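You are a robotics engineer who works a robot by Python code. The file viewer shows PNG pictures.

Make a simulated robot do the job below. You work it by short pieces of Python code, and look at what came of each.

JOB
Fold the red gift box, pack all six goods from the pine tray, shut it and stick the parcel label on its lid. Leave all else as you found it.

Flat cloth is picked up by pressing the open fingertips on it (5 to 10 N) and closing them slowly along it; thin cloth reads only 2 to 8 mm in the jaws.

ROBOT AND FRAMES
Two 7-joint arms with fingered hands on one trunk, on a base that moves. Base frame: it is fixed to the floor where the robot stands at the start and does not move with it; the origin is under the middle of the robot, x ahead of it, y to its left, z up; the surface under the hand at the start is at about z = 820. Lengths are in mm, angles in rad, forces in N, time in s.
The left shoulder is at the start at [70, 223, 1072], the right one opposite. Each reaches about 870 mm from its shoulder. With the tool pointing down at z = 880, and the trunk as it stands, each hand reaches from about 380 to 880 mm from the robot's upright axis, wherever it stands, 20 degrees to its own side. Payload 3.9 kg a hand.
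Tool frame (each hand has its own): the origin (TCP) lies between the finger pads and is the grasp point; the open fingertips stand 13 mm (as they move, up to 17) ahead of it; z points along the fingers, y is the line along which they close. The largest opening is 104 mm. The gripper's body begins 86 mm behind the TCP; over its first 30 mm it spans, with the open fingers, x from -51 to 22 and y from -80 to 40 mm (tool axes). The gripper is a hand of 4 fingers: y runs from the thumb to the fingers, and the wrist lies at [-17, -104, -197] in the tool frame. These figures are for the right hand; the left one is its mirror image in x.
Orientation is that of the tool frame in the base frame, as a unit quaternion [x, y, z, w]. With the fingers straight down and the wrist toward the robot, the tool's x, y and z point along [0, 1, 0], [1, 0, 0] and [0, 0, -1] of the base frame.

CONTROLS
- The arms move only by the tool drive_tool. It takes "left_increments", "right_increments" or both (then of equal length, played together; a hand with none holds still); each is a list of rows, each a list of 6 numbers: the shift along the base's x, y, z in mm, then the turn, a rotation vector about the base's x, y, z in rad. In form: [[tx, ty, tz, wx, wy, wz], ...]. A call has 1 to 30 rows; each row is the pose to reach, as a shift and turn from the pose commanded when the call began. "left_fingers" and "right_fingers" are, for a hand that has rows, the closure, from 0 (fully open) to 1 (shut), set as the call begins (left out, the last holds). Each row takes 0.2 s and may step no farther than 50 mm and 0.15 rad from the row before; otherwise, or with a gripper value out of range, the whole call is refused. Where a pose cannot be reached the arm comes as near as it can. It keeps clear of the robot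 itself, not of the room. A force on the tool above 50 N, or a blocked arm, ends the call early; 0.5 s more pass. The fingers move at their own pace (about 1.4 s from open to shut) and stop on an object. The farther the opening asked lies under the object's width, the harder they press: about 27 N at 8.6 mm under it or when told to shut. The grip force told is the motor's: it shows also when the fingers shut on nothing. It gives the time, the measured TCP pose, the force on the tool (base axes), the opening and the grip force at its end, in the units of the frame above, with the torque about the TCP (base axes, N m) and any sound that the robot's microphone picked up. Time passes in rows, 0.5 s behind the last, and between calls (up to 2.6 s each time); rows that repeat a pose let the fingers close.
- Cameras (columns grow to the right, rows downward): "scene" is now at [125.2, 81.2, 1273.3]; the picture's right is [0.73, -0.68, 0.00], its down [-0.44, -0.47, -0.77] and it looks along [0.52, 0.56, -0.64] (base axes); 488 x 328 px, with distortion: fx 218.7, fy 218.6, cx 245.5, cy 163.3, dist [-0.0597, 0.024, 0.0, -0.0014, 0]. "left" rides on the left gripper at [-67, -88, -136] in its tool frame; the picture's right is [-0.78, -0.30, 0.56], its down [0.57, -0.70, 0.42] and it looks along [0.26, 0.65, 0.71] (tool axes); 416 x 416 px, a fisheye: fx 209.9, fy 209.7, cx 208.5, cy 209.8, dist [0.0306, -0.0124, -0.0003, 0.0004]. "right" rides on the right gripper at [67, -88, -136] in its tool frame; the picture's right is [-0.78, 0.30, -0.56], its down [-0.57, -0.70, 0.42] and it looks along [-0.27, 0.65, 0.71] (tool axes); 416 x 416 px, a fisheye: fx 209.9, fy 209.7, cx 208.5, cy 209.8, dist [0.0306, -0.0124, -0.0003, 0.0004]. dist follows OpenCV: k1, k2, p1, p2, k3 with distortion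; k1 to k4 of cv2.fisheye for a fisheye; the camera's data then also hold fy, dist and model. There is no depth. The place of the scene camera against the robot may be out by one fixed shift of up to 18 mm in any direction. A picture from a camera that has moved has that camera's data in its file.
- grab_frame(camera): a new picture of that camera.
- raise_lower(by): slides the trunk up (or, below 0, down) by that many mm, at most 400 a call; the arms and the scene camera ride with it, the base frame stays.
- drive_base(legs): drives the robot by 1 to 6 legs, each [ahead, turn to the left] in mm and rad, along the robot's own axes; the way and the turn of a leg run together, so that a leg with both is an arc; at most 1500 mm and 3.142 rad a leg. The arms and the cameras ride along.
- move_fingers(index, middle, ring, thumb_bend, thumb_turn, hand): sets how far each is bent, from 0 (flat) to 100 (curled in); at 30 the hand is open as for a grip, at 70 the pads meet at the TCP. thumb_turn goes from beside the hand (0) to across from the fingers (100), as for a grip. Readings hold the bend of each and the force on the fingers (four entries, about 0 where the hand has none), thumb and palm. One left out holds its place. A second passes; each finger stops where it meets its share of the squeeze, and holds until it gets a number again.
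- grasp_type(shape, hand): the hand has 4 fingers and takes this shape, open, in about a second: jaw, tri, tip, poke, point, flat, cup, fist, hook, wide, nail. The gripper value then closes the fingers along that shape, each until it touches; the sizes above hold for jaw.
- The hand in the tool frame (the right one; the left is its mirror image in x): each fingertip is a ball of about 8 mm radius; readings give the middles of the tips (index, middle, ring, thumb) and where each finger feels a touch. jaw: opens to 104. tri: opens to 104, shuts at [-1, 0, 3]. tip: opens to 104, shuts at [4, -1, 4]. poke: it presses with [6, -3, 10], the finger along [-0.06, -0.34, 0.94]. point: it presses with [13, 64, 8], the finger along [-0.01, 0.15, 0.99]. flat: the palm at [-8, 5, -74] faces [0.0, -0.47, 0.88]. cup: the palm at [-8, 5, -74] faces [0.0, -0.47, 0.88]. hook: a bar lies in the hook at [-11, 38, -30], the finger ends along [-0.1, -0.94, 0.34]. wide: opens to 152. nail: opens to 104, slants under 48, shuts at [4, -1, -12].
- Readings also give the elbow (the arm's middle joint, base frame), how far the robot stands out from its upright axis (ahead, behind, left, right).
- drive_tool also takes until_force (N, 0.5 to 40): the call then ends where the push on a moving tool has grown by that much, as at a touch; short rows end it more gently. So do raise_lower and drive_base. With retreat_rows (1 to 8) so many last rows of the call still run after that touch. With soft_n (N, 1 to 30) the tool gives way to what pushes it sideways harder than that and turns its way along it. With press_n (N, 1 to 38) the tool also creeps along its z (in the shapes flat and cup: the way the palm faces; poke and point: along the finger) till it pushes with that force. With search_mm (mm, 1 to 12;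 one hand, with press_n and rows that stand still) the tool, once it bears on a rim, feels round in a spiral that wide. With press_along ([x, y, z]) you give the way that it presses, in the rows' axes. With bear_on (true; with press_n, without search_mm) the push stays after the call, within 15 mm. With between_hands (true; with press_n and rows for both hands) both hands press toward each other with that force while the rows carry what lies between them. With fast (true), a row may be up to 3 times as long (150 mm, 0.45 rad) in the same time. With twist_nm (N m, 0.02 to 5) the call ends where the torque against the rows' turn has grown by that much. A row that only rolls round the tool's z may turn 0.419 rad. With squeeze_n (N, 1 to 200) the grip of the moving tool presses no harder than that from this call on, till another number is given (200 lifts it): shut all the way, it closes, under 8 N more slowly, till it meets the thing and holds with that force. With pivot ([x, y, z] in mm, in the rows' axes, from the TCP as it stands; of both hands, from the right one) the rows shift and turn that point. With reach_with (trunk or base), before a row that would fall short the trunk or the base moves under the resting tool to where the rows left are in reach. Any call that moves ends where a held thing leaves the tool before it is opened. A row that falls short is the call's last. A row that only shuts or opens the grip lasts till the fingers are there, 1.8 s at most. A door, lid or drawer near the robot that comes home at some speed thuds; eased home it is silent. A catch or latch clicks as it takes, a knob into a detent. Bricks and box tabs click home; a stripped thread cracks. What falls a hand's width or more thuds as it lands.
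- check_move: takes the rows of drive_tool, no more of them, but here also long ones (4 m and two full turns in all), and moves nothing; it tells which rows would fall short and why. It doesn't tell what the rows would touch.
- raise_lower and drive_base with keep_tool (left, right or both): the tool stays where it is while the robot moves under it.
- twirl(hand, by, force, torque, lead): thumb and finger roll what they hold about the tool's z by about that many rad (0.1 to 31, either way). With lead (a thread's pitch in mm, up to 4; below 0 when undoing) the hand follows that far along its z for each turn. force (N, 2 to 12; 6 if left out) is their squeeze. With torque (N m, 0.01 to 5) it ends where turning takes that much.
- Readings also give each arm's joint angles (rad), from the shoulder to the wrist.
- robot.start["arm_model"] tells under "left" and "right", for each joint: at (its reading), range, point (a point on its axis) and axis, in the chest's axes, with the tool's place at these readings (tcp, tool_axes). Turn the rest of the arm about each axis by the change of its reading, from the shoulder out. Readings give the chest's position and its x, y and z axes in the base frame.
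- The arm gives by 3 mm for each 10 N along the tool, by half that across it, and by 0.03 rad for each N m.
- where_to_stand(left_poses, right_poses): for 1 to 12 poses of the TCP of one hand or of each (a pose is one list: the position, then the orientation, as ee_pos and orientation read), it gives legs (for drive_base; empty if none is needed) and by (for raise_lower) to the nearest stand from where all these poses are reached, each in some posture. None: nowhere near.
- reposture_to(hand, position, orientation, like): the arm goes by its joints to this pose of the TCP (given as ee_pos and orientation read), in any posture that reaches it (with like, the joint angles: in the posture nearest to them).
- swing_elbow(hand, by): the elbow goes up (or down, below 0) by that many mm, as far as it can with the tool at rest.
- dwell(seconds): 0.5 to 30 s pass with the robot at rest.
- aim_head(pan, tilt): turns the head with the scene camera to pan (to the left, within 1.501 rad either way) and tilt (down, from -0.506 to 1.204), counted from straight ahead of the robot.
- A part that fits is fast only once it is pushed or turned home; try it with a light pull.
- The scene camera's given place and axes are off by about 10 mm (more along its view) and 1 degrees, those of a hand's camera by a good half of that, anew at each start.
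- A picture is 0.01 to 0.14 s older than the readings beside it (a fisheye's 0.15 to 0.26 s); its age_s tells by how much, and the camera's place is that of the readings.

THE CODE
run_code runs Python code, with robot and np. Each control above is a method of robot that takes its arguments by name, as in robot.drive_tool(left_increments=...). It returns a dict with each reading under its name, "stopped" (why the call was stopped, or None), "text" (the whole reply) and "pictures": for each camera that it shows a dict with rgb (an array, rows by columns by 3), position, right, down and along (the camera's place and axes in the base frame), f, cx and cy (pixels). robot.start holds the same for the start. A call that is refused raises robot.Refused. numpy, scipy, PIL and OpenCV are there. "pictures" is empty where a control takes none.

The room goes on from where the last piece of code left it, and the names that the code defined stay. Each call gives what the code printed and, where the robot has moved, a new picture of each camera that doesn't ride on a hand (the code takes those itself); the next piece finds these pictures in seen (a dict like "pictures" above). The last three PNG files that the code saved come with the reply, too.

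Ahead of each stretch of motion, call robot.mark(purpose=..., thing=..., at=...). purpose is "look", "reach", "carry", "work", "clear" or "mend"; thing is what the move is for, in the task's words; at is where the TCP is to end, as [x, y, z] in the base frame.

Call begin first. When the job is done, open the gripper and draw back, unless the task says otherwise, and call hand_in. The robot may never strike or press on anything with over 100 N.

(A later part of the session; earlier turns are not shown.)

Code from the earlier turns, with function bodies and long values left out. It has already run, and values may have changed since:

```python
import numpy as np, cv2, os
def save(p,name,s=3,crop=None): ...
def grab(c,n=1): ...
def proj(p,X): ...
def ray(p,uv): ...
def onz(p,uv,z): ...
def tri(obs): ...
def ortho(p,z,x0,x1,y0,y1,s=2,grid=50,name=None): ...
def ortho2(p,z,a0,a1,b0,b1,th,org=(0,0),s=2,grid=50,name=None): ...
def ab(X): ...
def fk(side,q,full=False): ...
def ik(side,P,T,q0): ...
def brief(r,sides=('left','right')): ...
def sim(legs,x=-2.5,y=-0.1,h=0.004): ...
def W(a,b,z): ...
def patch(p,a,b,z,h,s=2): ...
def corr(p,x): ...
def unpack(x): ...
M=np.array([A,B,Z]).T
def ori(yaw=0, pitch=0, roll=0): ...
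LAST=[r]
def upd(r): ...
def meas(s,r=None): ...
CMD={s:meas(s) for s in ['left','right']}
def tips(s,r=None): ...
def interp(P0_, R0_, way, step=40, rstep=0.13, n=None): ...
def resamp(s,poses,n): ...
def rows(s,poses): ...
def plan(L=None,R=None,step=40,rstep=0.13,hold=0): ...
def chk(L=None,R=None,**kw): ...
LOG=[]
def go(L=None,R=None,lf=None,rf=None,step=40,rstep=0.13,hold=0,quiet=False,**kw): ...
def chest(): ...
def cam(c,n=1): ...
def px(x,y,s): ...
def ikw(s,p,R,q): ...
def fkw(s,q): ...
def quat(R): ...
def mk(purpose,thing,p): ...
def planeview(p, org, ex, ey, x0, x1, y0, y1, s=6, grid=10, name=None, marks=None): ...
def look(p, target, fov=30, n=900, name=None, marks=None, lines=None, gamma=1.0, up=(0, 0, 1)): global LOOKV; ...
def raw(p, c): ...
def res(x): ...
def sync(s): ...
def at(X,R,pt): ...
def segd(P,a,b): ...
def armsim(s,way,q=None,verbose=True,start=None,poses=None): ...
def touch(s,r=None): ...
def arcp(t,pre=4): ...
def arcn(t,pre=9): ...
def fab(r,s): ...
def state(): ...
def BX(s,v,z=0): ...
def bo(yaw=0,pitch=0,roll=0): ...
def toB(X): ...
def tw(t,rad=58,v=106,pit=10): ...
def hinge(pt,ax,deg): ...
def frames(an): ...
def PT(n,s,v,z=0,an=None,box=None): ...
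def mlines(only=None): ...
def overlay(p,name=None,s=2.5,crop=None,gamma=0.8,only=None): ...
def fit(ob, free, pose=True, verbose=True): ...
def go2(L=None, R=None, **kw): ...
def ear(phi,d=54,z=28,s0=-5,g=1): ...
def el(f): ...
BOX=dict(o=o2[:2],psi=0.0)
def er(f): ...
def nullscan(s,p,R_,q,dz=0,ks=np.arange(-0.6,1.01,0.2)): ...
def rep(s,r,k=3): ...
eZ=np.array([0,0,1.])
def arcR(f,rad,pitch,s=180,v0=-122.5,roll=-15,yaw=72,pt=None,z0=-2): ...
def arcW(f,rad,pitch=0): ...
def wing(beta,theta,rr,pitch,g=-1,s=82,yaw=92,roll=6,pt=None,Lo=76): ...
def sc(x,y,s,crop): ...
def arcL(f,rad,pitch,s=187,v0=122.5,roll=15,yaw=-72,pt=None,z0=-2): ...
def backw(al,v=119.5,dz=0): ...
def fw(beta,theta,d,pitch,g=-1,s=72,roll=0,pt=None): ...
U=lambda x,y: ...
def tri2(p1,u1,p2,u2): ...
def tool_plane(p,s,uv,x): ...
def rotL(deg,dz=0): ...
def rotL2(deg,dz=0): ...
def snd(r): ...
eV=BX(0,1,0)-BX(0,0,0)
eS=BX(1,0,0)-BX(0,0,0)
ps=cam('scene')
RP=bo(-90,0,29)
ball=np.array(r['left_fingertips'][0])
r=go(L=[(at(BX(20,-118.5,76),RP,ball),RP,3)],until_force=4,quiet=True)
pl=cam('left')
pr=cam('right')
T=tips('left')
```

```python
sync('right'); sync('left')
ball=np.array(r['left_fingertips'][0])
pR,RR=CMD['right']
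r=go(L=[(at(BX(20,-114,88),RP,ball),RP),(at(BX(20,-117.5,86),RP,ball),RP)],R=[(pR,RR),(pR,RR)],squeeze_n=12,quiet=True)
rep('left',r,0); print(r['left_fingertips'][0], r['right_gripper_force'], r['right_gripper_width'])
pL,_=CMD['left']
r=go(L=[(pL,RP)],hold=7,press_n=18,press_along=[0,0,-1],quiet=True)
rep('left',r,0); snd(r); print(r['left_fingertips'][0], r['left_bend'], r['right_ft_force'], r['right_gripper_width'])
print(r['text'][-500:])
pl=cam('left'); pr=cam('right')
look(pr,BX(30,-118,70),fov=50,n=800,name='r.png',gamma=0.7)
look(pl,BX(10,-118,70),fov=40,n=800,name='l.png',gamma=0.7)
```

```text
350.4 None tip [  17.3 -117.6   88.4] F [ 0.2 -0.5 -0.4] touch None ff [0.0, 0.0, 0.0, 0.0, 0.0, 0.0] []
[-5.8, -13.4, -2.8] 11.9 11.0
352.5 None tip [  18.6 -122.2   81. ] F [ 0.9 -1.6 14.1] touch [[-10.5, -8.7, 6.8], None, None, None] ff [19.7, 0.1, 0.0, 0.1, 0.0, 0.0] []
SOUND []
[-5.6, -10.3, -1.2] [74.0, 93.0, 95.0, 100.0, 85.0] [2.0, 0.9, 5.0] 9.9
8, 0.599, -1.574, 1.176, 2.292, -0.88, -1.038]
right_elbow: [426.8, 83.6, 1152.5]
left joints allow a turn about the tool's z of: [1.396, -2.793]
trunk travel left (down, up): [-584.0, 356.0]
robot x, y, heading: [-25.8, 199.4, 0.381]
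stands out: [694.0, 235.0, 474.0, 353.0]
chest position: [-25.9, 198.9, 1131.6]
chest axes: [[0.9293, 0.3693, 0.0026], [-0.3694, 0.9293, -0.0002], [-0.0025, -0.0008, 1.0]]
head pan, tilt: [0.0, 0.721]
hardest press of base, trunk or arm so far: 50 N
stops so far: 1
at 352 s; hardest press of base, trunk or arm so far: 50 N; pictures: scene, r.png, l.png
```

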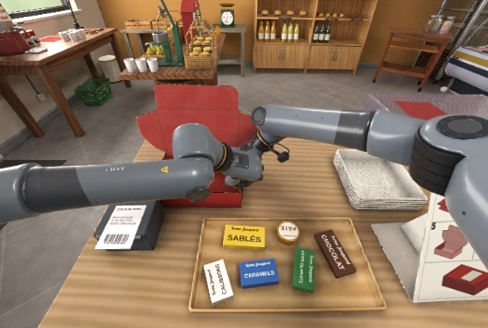

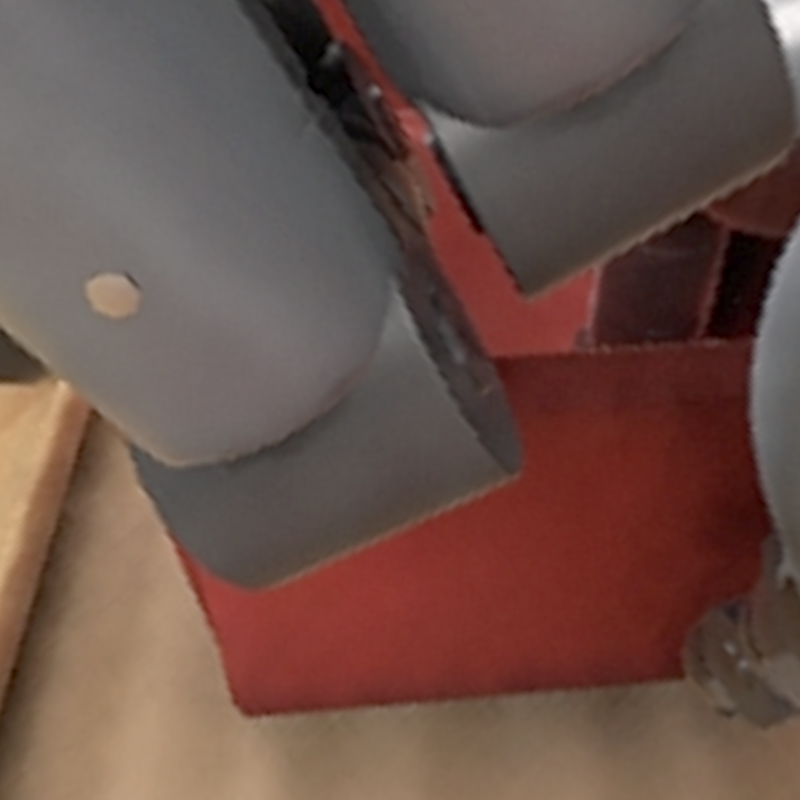

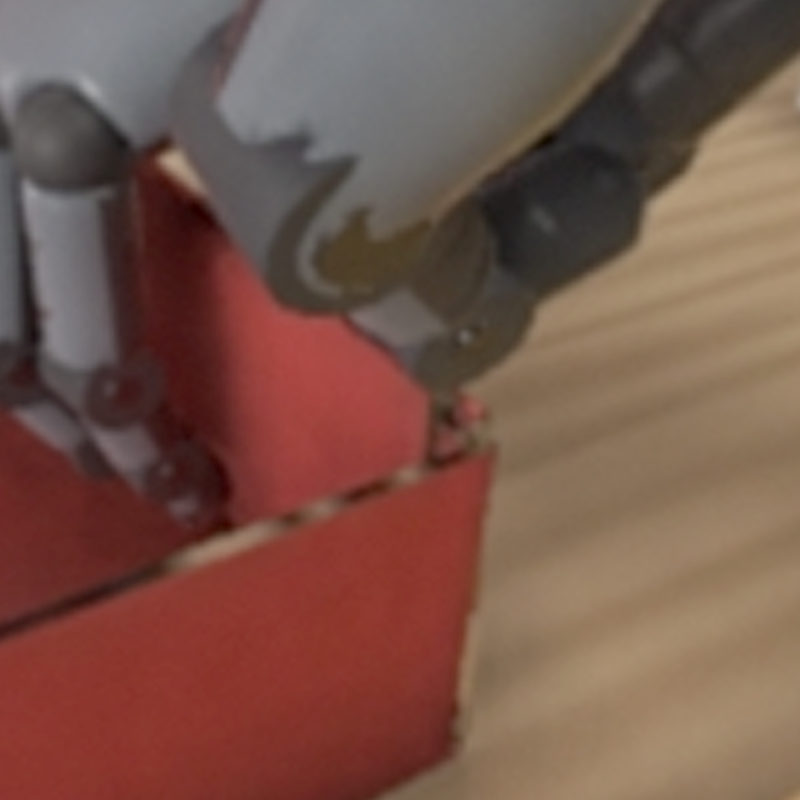

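```python
pl=cam('left',6); pr=cam('right',6); ps=cam('scene',4)
look(pl,BX(8,-118,68),fov=22,n=800,name='l.png',gamma=0.7)
look(pl,BX(60,-112,25),fov=45,n=800,name='l2.png',gamma=0.6)
look(pr,BX(80,-120,40),fov=75,n=900,name='r.png',gamma=0.6)
print(toB(tips('right')[0]),toB(tips('right')[1]),toB(tips('right')[2]),toB(tips('right')[3]))
```

```text
[  76.4 -110.    14.4] [  95.1 -108.9   15.9] [ 114.4 -109.7   19.4] [  85.2 -130.5   16.4]
at 352 s; hardest press of base, trunk or arm so far: 50 N; pictures: l.png, l2.png, r.png
```

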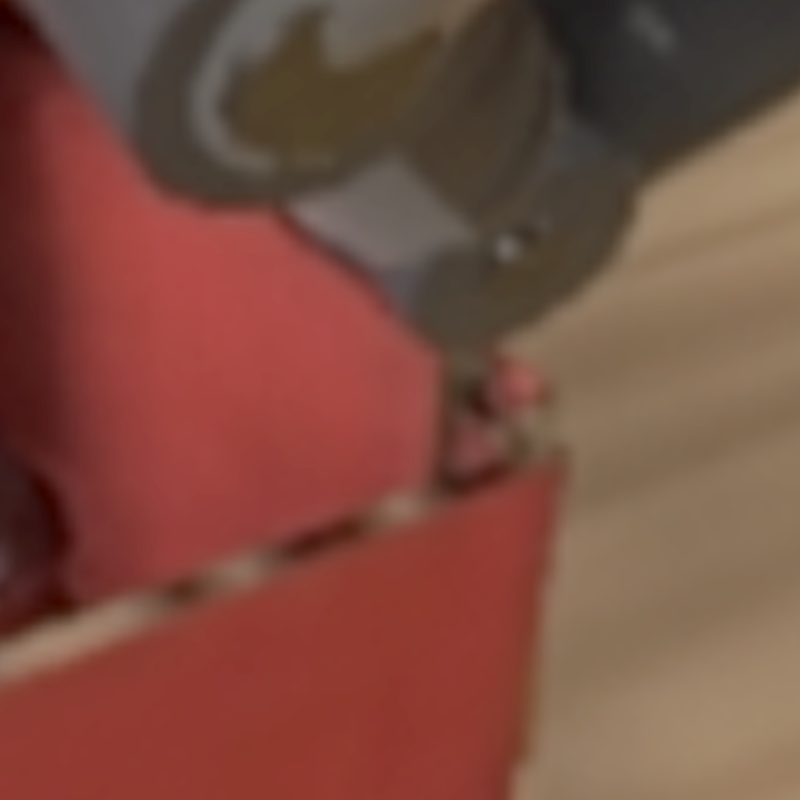

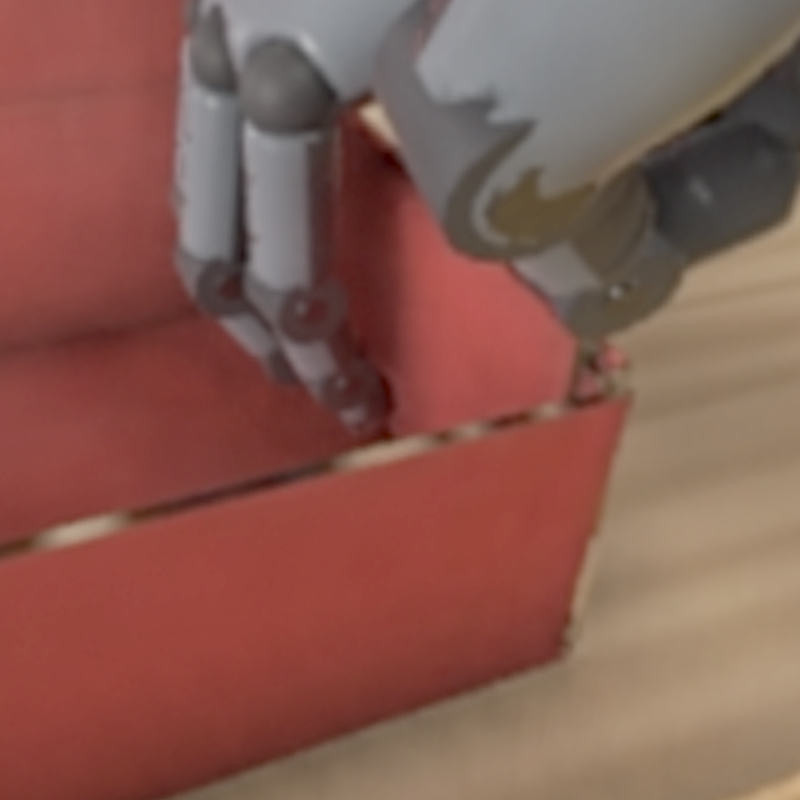

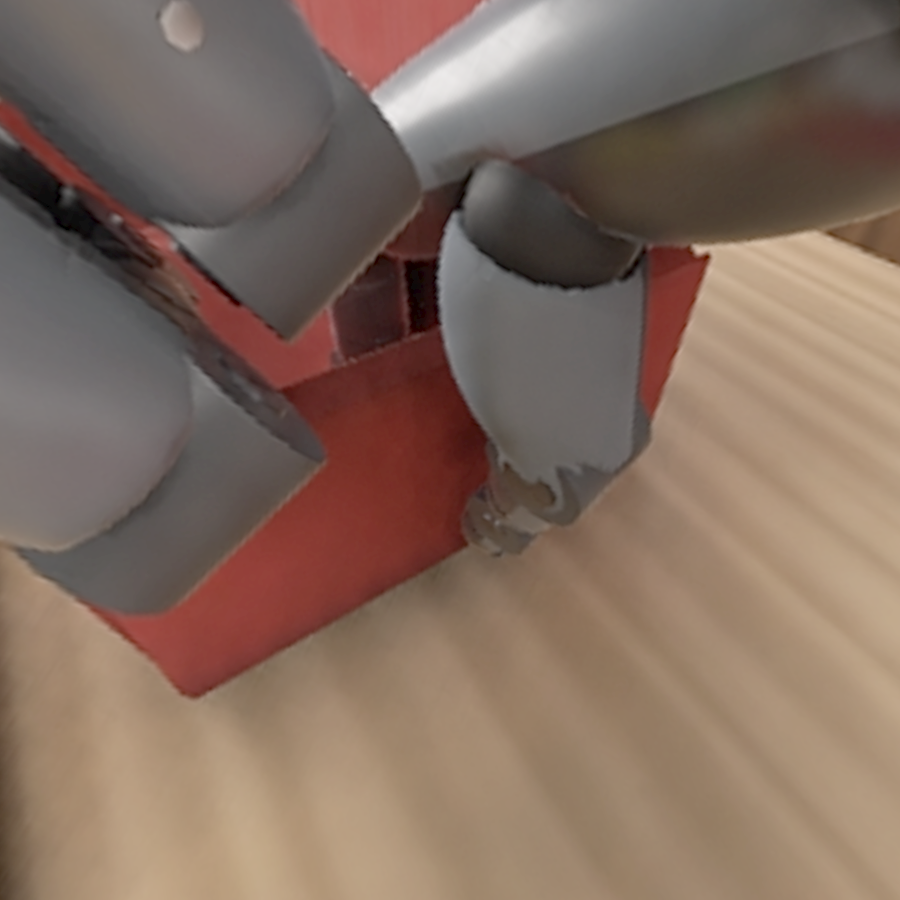

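```python
pL,_=CMD['left']; print(toB(pL), toB(meas('left')[0]))
r=go(L=[(pL+6*eV,RP,2)],hold=9,press_n=28,press_along=[0,0,-1],quiet=True)
rep('left',r,0); snd(r); print(r['left_fingertips'][0], r['left_bend'], r['right_ft_force'], r['right_gripper_width'])
pl=cam('left',4); pr=cam('right',4)
look(pr,BX(30,-118,70),fov=50,n=800,name='r.png',gamma=0.7)
look(pl,BX(10,-118,70),fov=40,n=800,name='l.png',gamma=0.7)
```

```text
[  24.1 -132.5   82.7] [  24.1 -132.5   82.7]
355.4 None tip [  18.4 -121.8   79.4] F [-1.3  0.2 28. ] touch [[-9.4, -4.7, 8.3], None, None, None] ff [29.0, 0.0, 0.1, 0.0, 0.0, 0.0] []
SOUND []
[-6.2, -6.6, 1.5] [73.0, 93.0, 95.0, 100.0, 85.0] [2.8, 1.5, 3.1] 9.2
at 355 s; hardest press of base, trunk or arm so far: 50 N; pictures: scene, r.png, l.png
```

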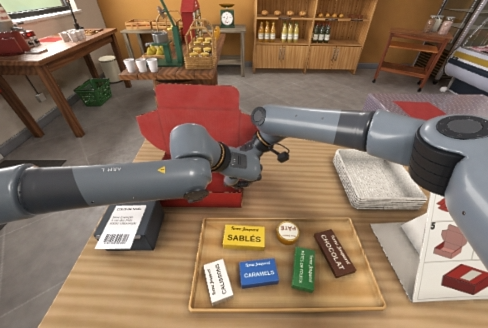

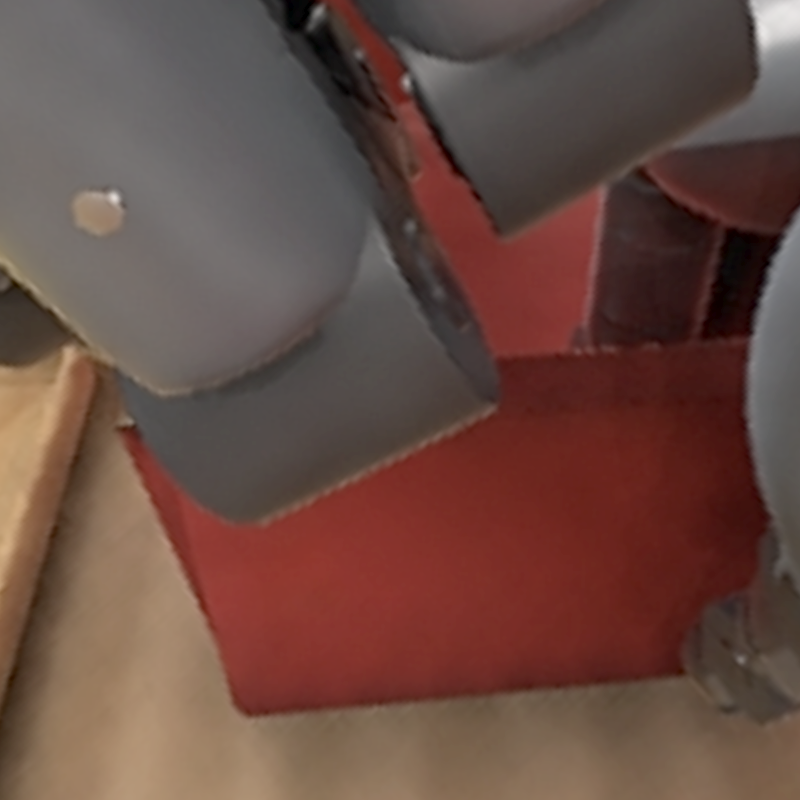

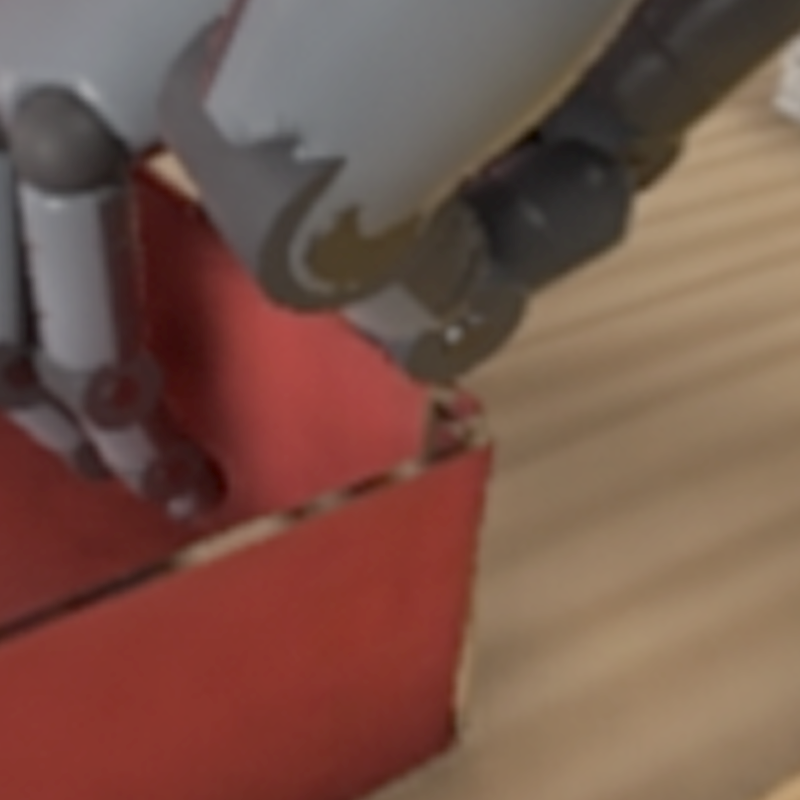

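```python
print(type(LOG),len(LOG)); print(type(LOG[-1]))
import re
def txt(e):
    if isinstance(e,dict): return e.get('text','')
    return str(e)
for e in LOG:
    t=txt(e)
    for ln in t.split('\n'):
        if re.search('sound|click|thud|heard|microph|crack',ln,re.I): print(t[:12].replace('\n',' '),ln[:200])
print([txt(e)[:10] for e in LOG[-14:]])
print(r['text'])
```

```text
<class 'list'> 136
<class 'dict'>
['t: 332.2\nl', 't: 334.2\nl', 't: 335.6\nl', 't: 337.1\nl', 't: 338.9\nl', 't: 340.0\nl', 't: 342.1\nl', 't: 344.4\nl', 't: 345.0\nl', 't: 347.3\nl', 't: 348.7\nl', 't: 350.4\nl', 't: 352.5\nl', 't: 355.4\nl']
t: 355.4
left_ee_pos: [500.3, 414.7, 906.3]
left_orientation: [0.946, 0.194, 0.254, -0.051]
left_ft_force: [-1.8, 0.0, 28.5]
left_mean force: [-1.32, -0.27, 28.01]
left_torque: [0.08, 0.22, -0.02]
left_gripper_width: 0.0
left_gripper_force: 0.0
left_shape: poke
left_bend: [73.0, 93.0, 95.0, 100.0, 85.0]
left_finger forces: [29.0, 0.0, 0.1, 0.0, 0.0, 0.0]
left_fingertips: [[-6.2, -6.6, 1.5], [10.9, -2.5, -45.1], [30.1, -6.6, -53.7], [-17.4, -0.3, -33.6]]
left_touch: [[-9.4, -4.7, 8.3], -, -, -]
left_joint angles: [1.176, 1.047, -1.299, 2.094, 1.025, -0.677, -0.229]
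left_elbow: [107.5, 694.8, 1119.6]
right_ee_pos: [553.5, 445.5, 841.4]
right_orientation: [-0.209, 0.978, 0.003, 0.007]
right_ft_force: [2.8, 1.5, 3.1]
right_mean force: [2.55, 1.98, 2.66]
right_torque: [0.02, 0.0, -0.03]
right_gripper_width: 9.2
right_gripper_force: 12.5
right_shape: jaw
right_bend: [68.0, 68.0, 68.0, 67.0, 100.0]
right_finger forces: [5.5, 3.1, 0.7, 0.1, 9.2, 0.0]
right_fingertips: [[7.8, 10.8, 4.3], [-10.9, 11.5, 3.1], [-30.2, 10.4, -0.2], [-0.6, -9.9, 2.4]]
right_touch: [[7.6, 5.9, 4.0], [-11.0, 6.7, 3.5], [-29.8, 4.9, 0.4], [-1.2, -4.2, 1.6]]
right_joint angles: [1.518, 0.597, -1.574, 1.175, 2.292, -0.88, -1.038]
right_elbow: [426.8, 83.6, 1152.5]
left joints allow a turn about the tool's z of: [1.396, -2.793]
trunk travel left (down, up): [-584.0, 356.0]
robot x, y, heading: [-25.8, 199.4, 0.379]
stands out: [693.0, 235.0, 478.0, 353.0]
chest position: [-26.5, 197.8, 1131.8]
chest axes: [[0.9295, 0.3688, 0.0034], [-0.3688, 0.9295, 0.0], [-0.0031, -0.0012, 1.0]]
head pan, tilt: [0.0, 0.721]
hardest press of base, trunk or arm so far: 50 N
stops so far: 1
at 355 s; hardest press of base, trunk or arm so far: 50 N; pictures: none, as the robot has not moved
```

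```python
mk('mend','right inner wall: set the fingertip on the inner fold',BX(24,-126,100))
pL,_=CMD['left']; pR,RR=CMD['right']
print(toB(pL),toB(pR))
r=go(L=[(pL+18*eZ+3*eV,RP)],R=[(pR,RR)],hold=2,squeeze_n=200,quiet=True)
rep('left',r,0); snd(r); print(r['left_fingertips'][0], r['left_bend'], r['right_ft_force'], r['right_gripper_width'], r['right_touch'],r['right_gripper_force'])
print(toB(meas('left')[0]),toB(CMD['left'][0]))
pl=cam('left',6); pr=cam('right',4)
look(pr,BX(30,-118,70),fov=50,n=800,name='r.png',gamma=0.7)
look(pl,BX(5,-118,70),fov=20,n=800,name='l.png',gamma=0.7)
```

```text
[  23.  -128.4   83.8] [  85.8 -120.8   17.6]
356.5 None tip [  20.1 -126.2   80. ] F [-0.2 -0.1  0.3] touch None ff [0.0, 0.0, 0.0, 0.0, 0.1, 0.0] []
SOUND []
[-6.4, 3.0, 3.6] [69.0, 93.0, 95.0, 100.0, 100.0] [-2.0, 0.1, 5.1] 7.0 [[8.0, 5.2, 4.5], [-11.1, 4.6, 2.5], [-30.1, 4.9, 0.1], [-1.0, -3.5, 0.7]] 27.3
[  24.  -123.2   86.3] [  23.  -125.4  101.8]
at 356 s; hardest press of base, trunk or arm so far: 50 N; pictures: scene, r.png, l.png
```

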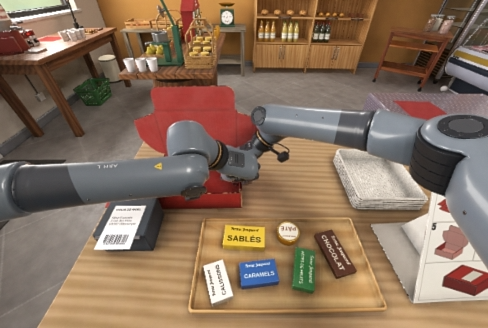

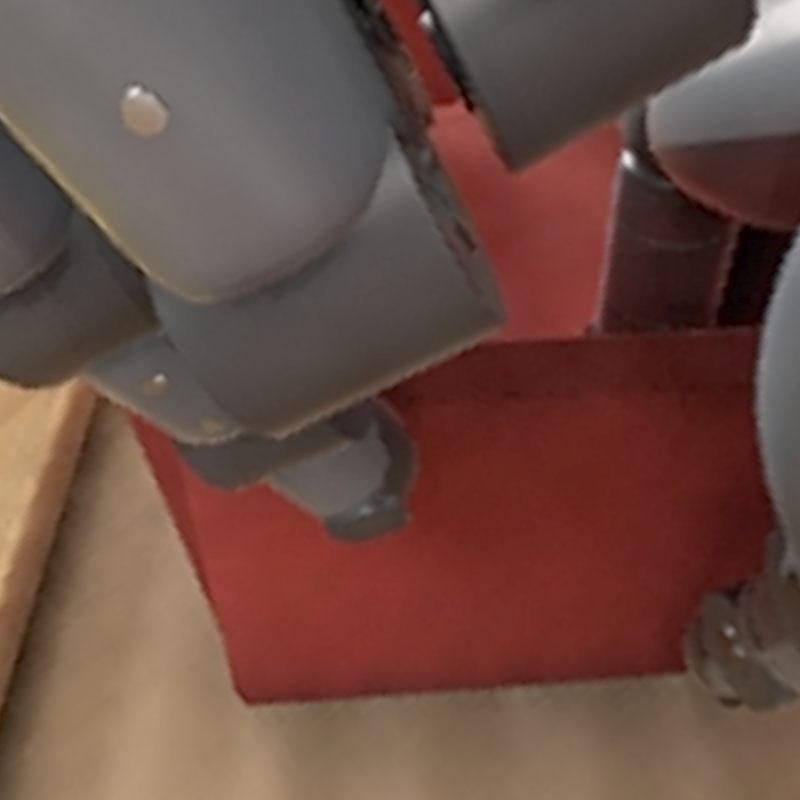

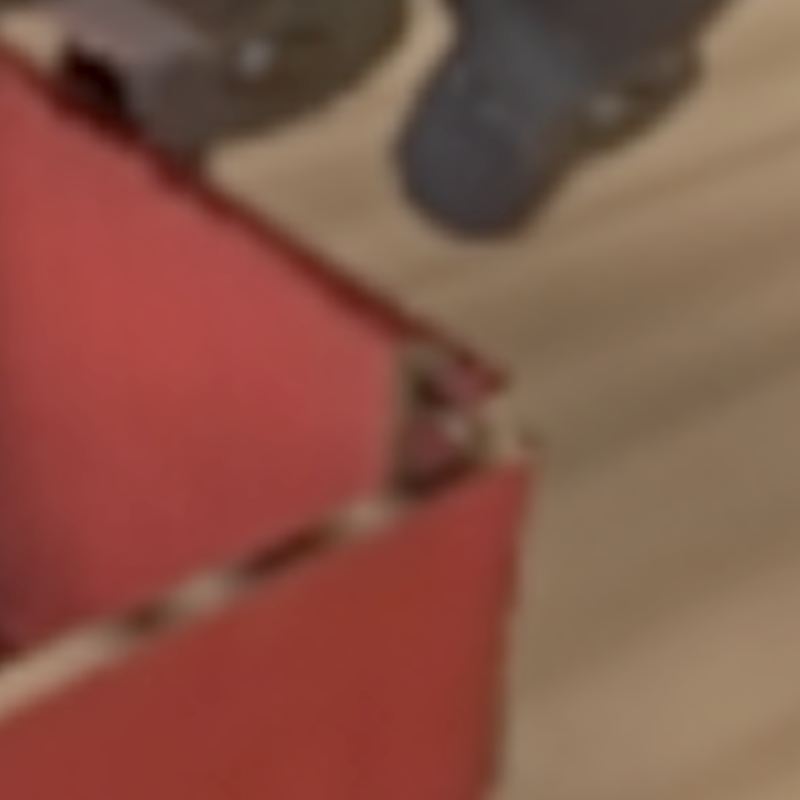

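```python
print({k:(v if k!='rgb' else v.shape) for k,v in LOOKV.items()} if isinstance(LOOKV,dict) else LOOKV)
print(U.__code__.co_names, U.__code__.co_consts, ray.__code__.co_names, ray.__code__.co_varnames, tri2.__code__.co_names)
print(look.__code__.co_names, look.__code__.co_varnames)
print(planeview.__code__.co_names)
```

```text
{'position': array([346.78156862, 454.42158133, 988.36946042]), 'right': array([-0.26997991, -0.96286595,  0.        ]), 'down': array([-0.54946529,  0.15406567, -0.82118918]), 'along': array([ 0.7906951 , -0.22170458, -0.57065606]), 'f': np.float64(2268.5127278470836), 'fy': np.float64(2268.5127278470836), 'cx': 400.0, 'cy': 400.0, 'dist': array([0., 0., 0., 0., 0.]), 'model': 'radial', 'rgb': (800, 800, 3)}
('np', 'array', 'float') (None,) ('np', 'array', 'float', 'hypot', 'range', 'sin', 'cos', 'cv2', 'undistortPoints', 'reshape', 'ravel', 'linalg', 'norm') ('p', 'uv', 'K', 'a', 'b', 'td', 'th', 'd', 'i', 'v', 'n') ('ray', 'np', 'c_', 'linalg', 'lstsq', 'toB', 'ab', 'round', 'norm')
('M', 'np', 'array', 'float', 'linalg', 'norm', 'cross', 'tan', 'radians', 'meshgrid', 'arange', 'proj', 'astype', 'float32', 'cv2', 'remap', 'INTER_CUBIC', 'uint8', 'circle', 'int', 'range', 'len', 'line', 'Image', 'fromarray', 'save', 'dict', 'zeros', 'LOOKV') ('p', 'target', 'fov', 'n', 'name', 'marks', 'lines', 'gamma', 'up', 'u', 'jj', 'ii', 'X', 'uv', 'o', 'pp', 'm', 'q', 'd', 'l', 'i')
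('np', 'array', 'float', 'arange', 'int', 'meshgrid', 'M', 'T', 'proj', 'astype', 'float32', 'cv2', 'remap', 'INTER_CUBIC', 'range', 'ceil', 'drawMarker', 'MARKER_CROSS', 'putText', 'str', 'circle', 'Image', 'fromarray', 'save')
at 356 s; hardest press of base, trunk or arm so far: 50 N; pictures: none, as the robot has not moved
```

```python
def onpl(p,uv,axis,val):
    "intersect pixel ray with box plane axis(0 s,1 v,2 z)=val -> box coords"
    d=ray(p,uv)
    if isinstance(d,tuple): d=d[1]
    d=ab(d); o=ab(p['position'])
    def tb(X):
        X=np.array(X,float)-BX(0,0,0); return np.array([X@eS,X@eV,X@eZ])
    o2=tb(o); d2=tb(o+d)-o2
    t=(val-o2[axis])/d2[axis]
    return np.round(o2+t*d2,1)
V=LOOKV
for nme,uv in dict(inner_top=(390,342),inner_edge2=(412,345),strip_outer=(505,383),front_tr=(533,462),inner_low=(385,490),ear_top=(450,425),strip_in_top=(425,335)).items():
    print(nme,onpl(V,uv,0,4),onpl(V,uv,0,-1.2))
print(toB(ab(pl['position'])),toB(ab(pr['position'])))
planeview(pl,BX(4,0,0),-eV,eZ,100,140,55,90,s=22,grid=5,name='l.png')
```

```text
inner_top [   4.  -110.9   88.7] [  -1.2 -107.    92.5]
inner_edge2 [   4.  -110.9   73.3] [  -1.2 -107.    77.8]
strip_outer [   4.  -124.    57.6] [  -1.2 -119.4   62.9]
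front_tr [   4.  -124.    57.6] [  -1.2 -119.4   62.9]
inner_low [   4.  -124.    57.6] [  -1.2 -119.4   62.9]
ear_top [   4.  -124.    57.6] [  -1.2 -119.4   62.9]
strip_in_top [   4.  -110.9   88.7] [  -1.2 -107.    92.5]
[-102.4  -31.5  165.9] [  22.1 -205.8  147.9]
at 356 s; hardest press of base, trunk or arm so far: 50 N; pictures: l.png
```

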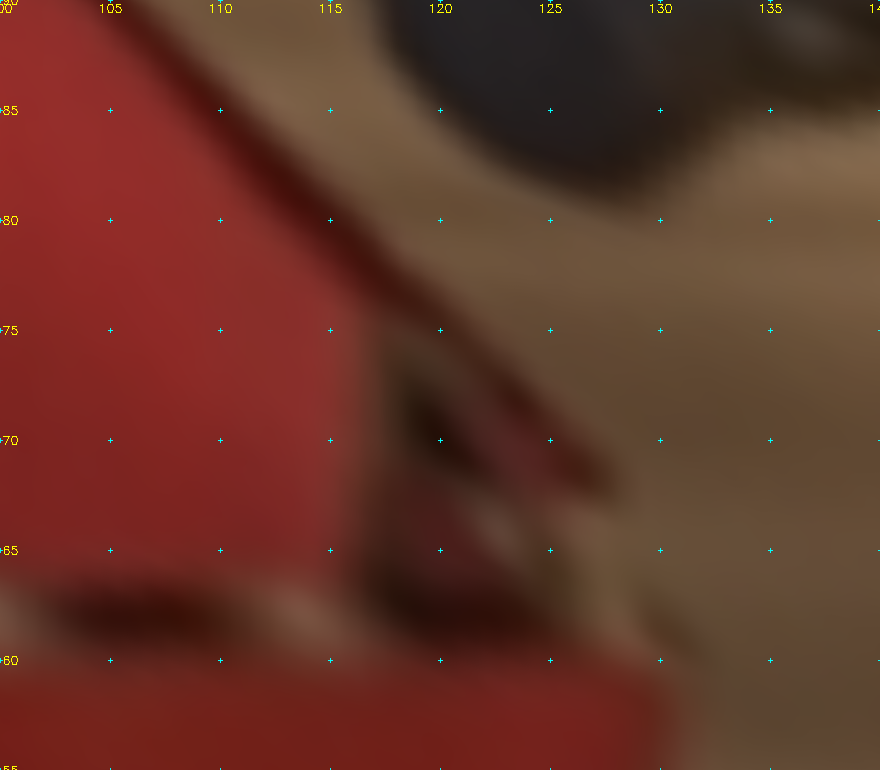

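```python
def onpl(p,uv,axis,val):
    d=M.T@ray(p,uv); o=M.T@np.array(p['position'])
    E=np.array([eS,eV,eZ]); o2=E@(o-BX(0,0,0)); d2=E@d
    t=(val-o2[axis])/d2[axis]
    return np.round(o2+t*d2,1)
sync('left')
mk('work','right inner wall: press its top down',BX(26,-115,84))
ball=np.array([-6.4,1.0,3.0])
r=go(L=[(at(BX(22,-125,90),RP,ball),RP),(at(BX(24,-115.5,90),RP,ball),RP)],quiet=True)
rep('left',r,0); print(r['left_fingertips'][0])
ball=np.array(r['left_fingertips'][0]); b0=toB(tips('left')[0])
pL,_=CMD['left']
d=(-115.8-b0[1])*eV
r=go(L=[(pL+d-1*eZ,RP),(pL+d-14*eZ,RP,3)],until_force=3,quiet=True)
rep('left',r,0); print(r['left_fingertips'][0])
def touchB(s,r,k):
    t=r.get(s+'_touch'); 
    if not t or t[k] is None: return None
    p,R=meas(s,r); return toB(p+R@np.array(t[k]))
print(touchB('left',r,0))
```

```text
357.4 None tip [  23.9 -114.    87.7] F [-0.1 -0.3 -0.6] touch None ff [0.1, 0.0, 0.0, 0.0, 0.0, 0.0] []
[-8.0, 1.3, 3.2]
358.8 stopped in row 5 (left hand): the force  tip [  24.5 -116.5   84. ] F [ 0.1 -0.3  1.1] touch [[-11.4, 2.3, 11.1], None, None, None] ff [0.6, 0.1, 0.0, 0.0, 0.0, 0.1] []
[-7.5, -0.4, 3.7]
[  24.7 -119.2   75.7]
at 359 s; hardest press of base, trunk or arm so far: 50 N; pictures: scene
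```

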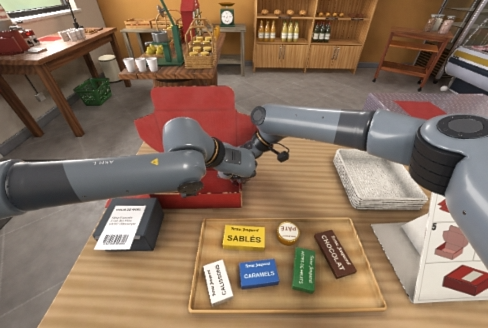

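```python
sync('left'); pL,_=CMD['left']
r=go(L=[(pL+1.5*eV,RP,1)],hold=9,press_n=25,press_along=[0,0,-1],quiet=True)
rep('left',r,0); snd(r); print(touchB('left',r,0), r['left_fingertips'][0], r['left_bend'], r['right_ft_force'], r['right_gripper_width'])
pl=cam('left',4); pr=cam('right',4)
look(pr,BX(30,-118,70),fov=50,n=800,name='r.png',gamma=0.7)
planeview(pl,BX(4,0,0),-eV,eZ,100,140,55,90,s=22,grid=5,name='l.png')
```

```text
361.4 None tip [  24.6 -117.8   81.3] F [ 1.2 -3.4 23.2] touch [[-10.3, 0.1, 9.8], None, None, None] ff [23.2, 0.0, 0.0, 0.0, 0.1, 0.0] []
SOUND []
[  25.4 -118.1   73.7] [-7.2, -0.2, 2.8] [71.0, 93.0, 95.0, 100.0, 100.0] [0.8, 2.9, 0.2] 7.1
at 361 s; hardest press of base, trunk or arm so far: 50 N; pictures: scene, r.png, l.png
```

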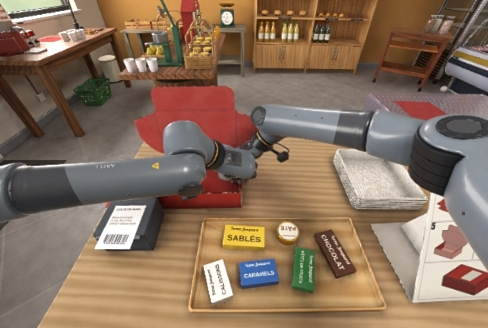

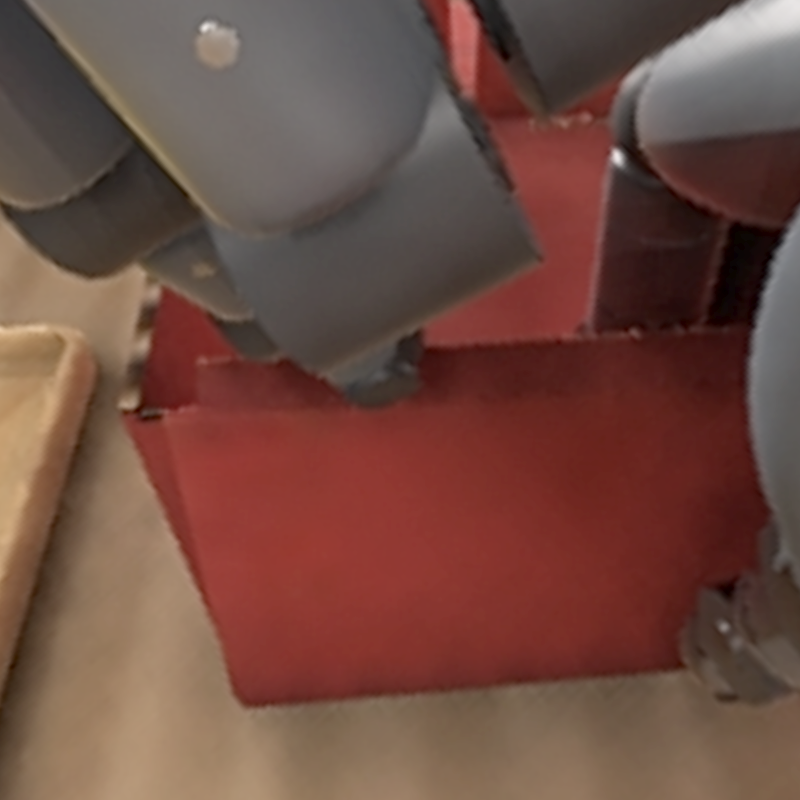

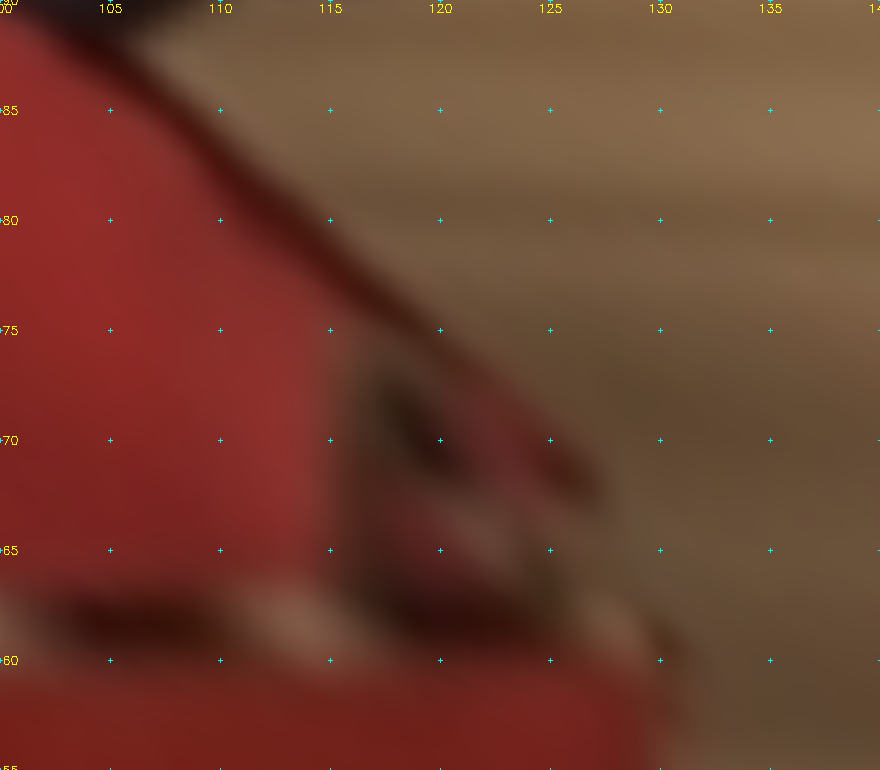

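```python
pL,_=CMD['left']; sync('right'); pR,RR=CMD['right']
r=go(L=[(pL,RP)],R=[(pR,RR)],hold=10,press_n=35,press_along=[0,0,-1],quiet=True)
rep('left',r,0); rep('right',r,0); snd(r); print(touchB('left',r,0), r['left_fingertips'][0], r['left_bend'], r['right_ft_force'], r['right_gripper_width'],[toB(t) for t in tips('right')])
pl=cam('left',4); pr=cam('right',4)
look(pr,BX(30,-118,70),fov=50,n=800,name='r.png',gamma=0.7)
planeview(pl,BX(4,0,0),-eV,eZ,100,140,55,90,s=22,grid=5,name='l.png')
```

```text
364.1 None tip [  24.4 -118.1   80.9] F [ 4.5 -2.5 32.7] touch [[-11.1, 1.9, 10.2], None, None, None] ff [36.0, 0.0, 0.0, 0.0, 0.0, 0.0] []
364.1 None tip [  76.8 -108.5   12.3] F [ 0.8 -2.5 28. ] touch [[8.1, 4.9, 3.6], [-11.7, 4.9, 3.6], [-30.7, 3.7, 0.1], [-1.0, -4.6, 0.7]] ff [15.8, 8.6, 4.0, 0.0, 31.5, 0.0] []
SOUND []
[  24.9 -120.2   72.6] [-7.2, -0.2, 2.8] [71.0, 93.0, 95.0, 100.0, 100.0] [2.5, -2.3, 32.5] 8.0 [array([  76.8, -108.5,   12.3]), array([  95.5, -108.8,   13. ]), array([ 115. , -107.9,   17.2]), array([  85.6, -127.6,   14.9])]
at 364 s; hardest press of base, trunk or arm so far: 50 N; pictures: scene, r.png, l.png
```

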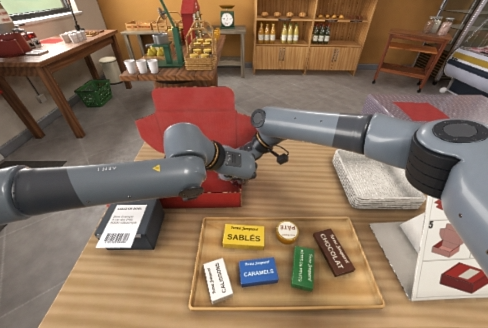

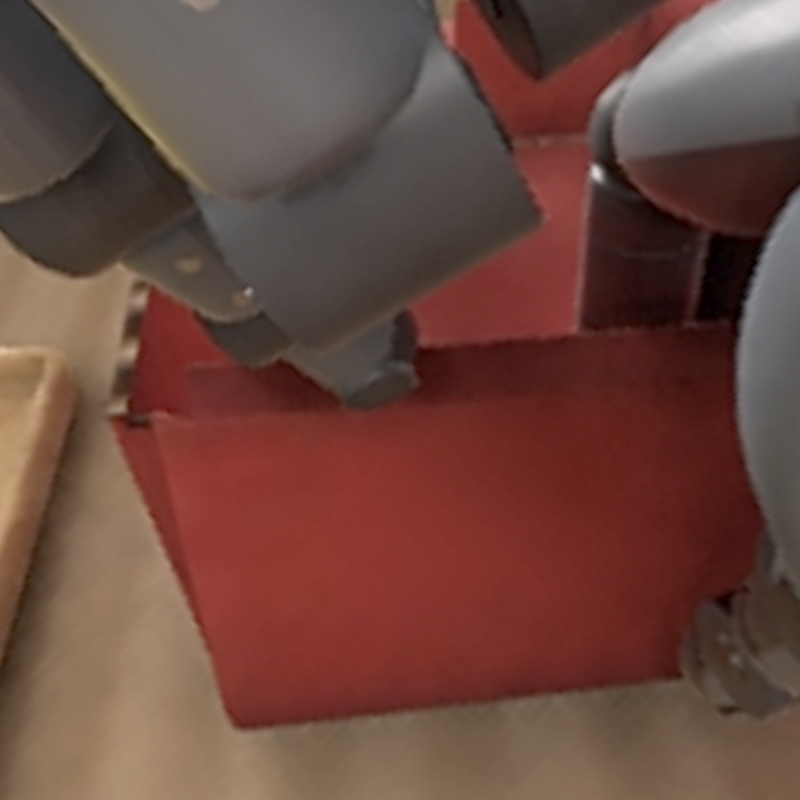

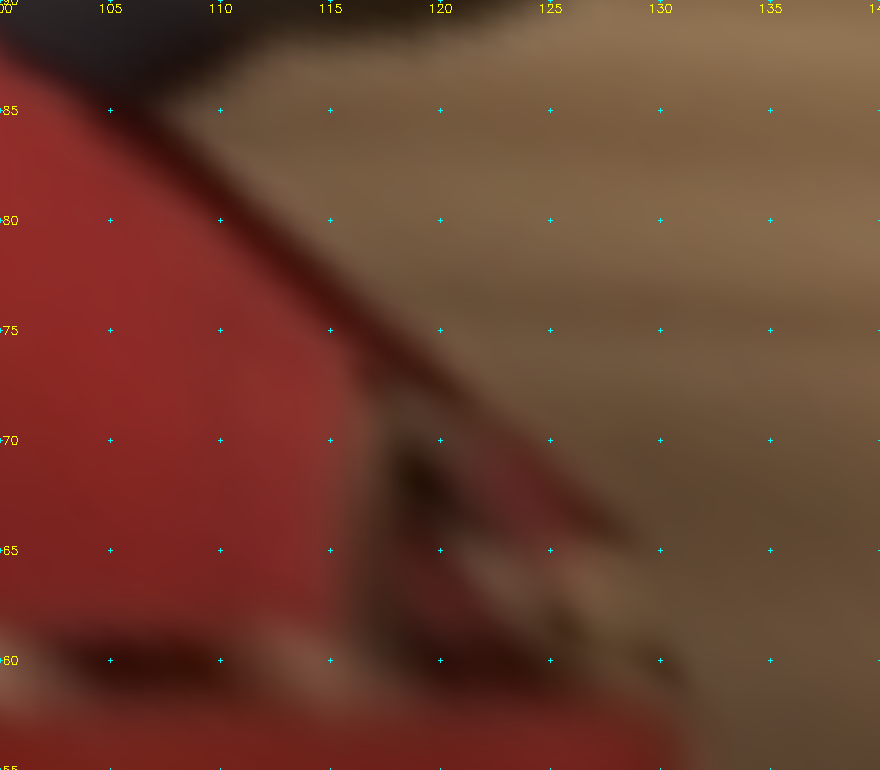

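```python
pl=cam('left',6); pr=cam('right',8)
planeview(pr,BX(0,-123.7,0),eS,eZ,-25,190,-10,100,s=5,grid=10,name='r.png')
look(pr,BX(150,-122,55),fov=30,n=800,name='r2.png',gamma=0.7)
planeview(pl,BX(0,-114.5,0),eS,eZ,-25,190,-10,100,s=5,grid=10,name='l.png')
```

```text
at 364 s; hardest press of base, trunk or arm so far: 50 N; pictures: r.png, r2.png, l.png
```

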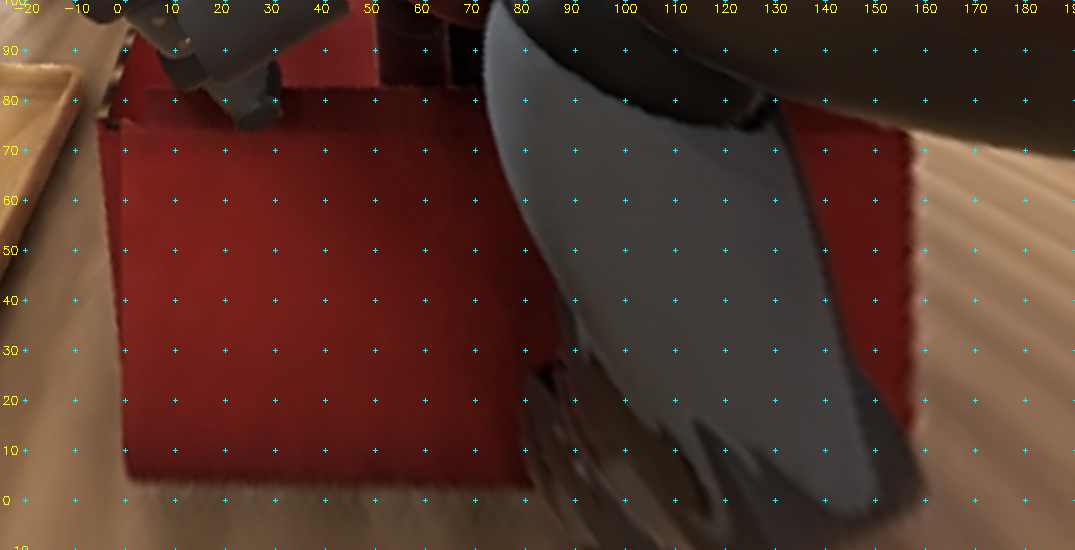

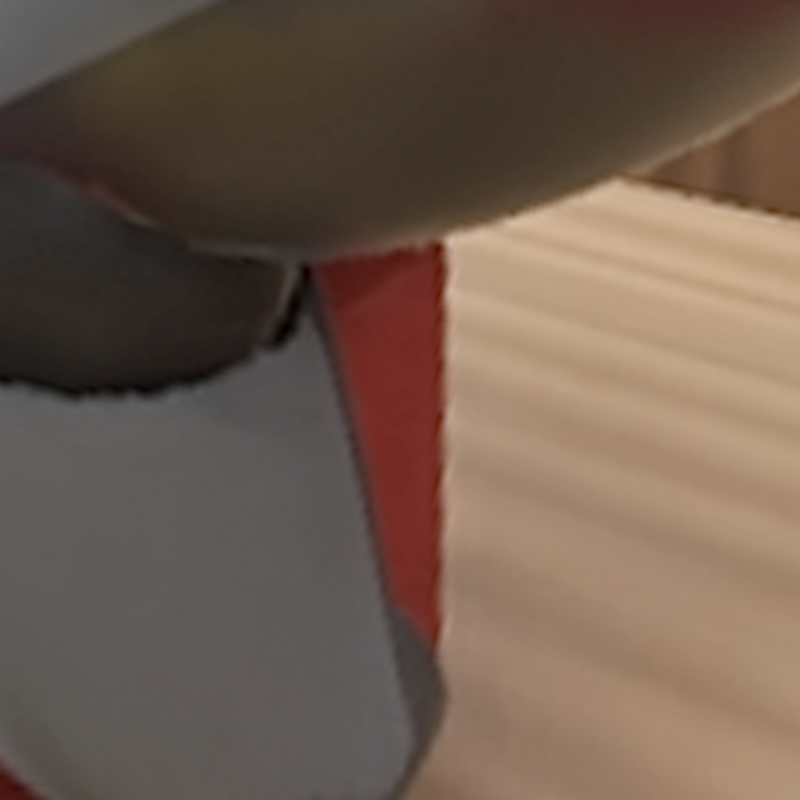

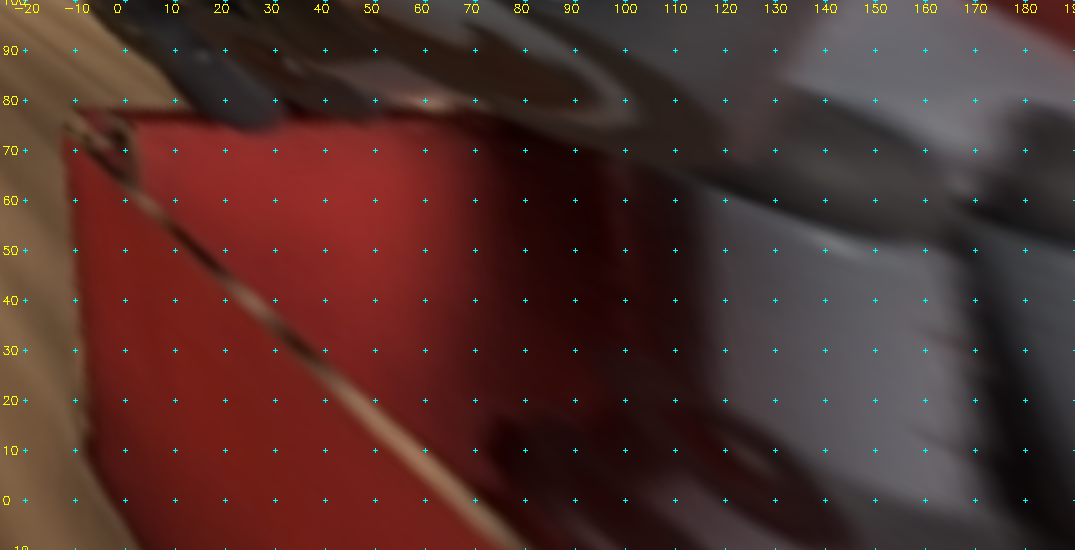

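```python
pLm,_=meas('left'); sync('left'); sync('right'); pL,_=CMD['left']; pR,RR=CMD['right']
r=go(L=[(pL+24*eZ,RP)],R=[(pR+9*eZ,RR)],squeeze_n=15,quiet=True)
rep('left',r,0); rep('right',r,0); print(r['left_fingertips'][0], r['right_gripper_width'])
sync('left'); pL,_=CMD['left']; b0=toB(tips('left')[0])
r=go(L=[(pL+(-113-b0[1])*eV+(86.5-b0[2])*eZ+(30-b0[0])*eS,RP),(pL+(-113-b0[1])*eV+(76-b0[2])*eZ+(30-b0[0])*eS,RP,3)],until_force=3,quiet=True)
rep('left',r,0); print(touchB('left',r,0)); rep('right',r,0)
pl=cam('left',4); pr=cam('right',4)
planeview(pr,BX(0,-123.7,0),eS,eZ,-15,90,55,100,s=9,grid=5,name='r.png')
planeview(pl,BX(4,0,0),-eV,eZ,95,140,55,95,s=20,grid=5,name='l.png')
```

```text
364.8 None tip [  24.7 -121.7   79.7] F [ 0.1 -0.7  1.8] touch [[-10.3, 4.5, 10.4], None, None, None] ff [1.6, 0.0, 0.0, 0.0, 0.0, 0.0] []
364.8 None tip [  77.  -108.4   12.6] F [-1.5 -1.  20.4] touch [[8.2, 4.6, 2.9], [-11.6, 5.5, 2.4], [-29.9, 4.1, -0.3], [-1.2, -3.4, 0.6]] ff [10.6, 5.7, 2.1, 0.0, 19.3, 0.0] []
[-6.8, 7.9, 5.5] 9.1
367.3 None tip [  28.3 -107.    77.2] F [-0.5  1.1  0.5] touch [[-10.7, 6.6, 5.7], None, None, None] ff [0.7, 0.1, 0.1, 0.1, 0.0, 0.0] []
[  27.  -113.    72.9]
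367.3 None tip [  77.1 -108.6   10.3] F [-0.4 -0.9 19.5] touch [[7.4, 4.2, 3.4], [-11.2, 5.5, 3.3], [-29.9, 3.7, -0.1], [-1.0, -3.9, 1.1]] ff [8.8, 4.7, 1.7, 0.0, 16.2, 0.1] []
at 367 s; hardest press of base, trunk or arm so far: 50 N; pictures: scene, r.png, l.png
```

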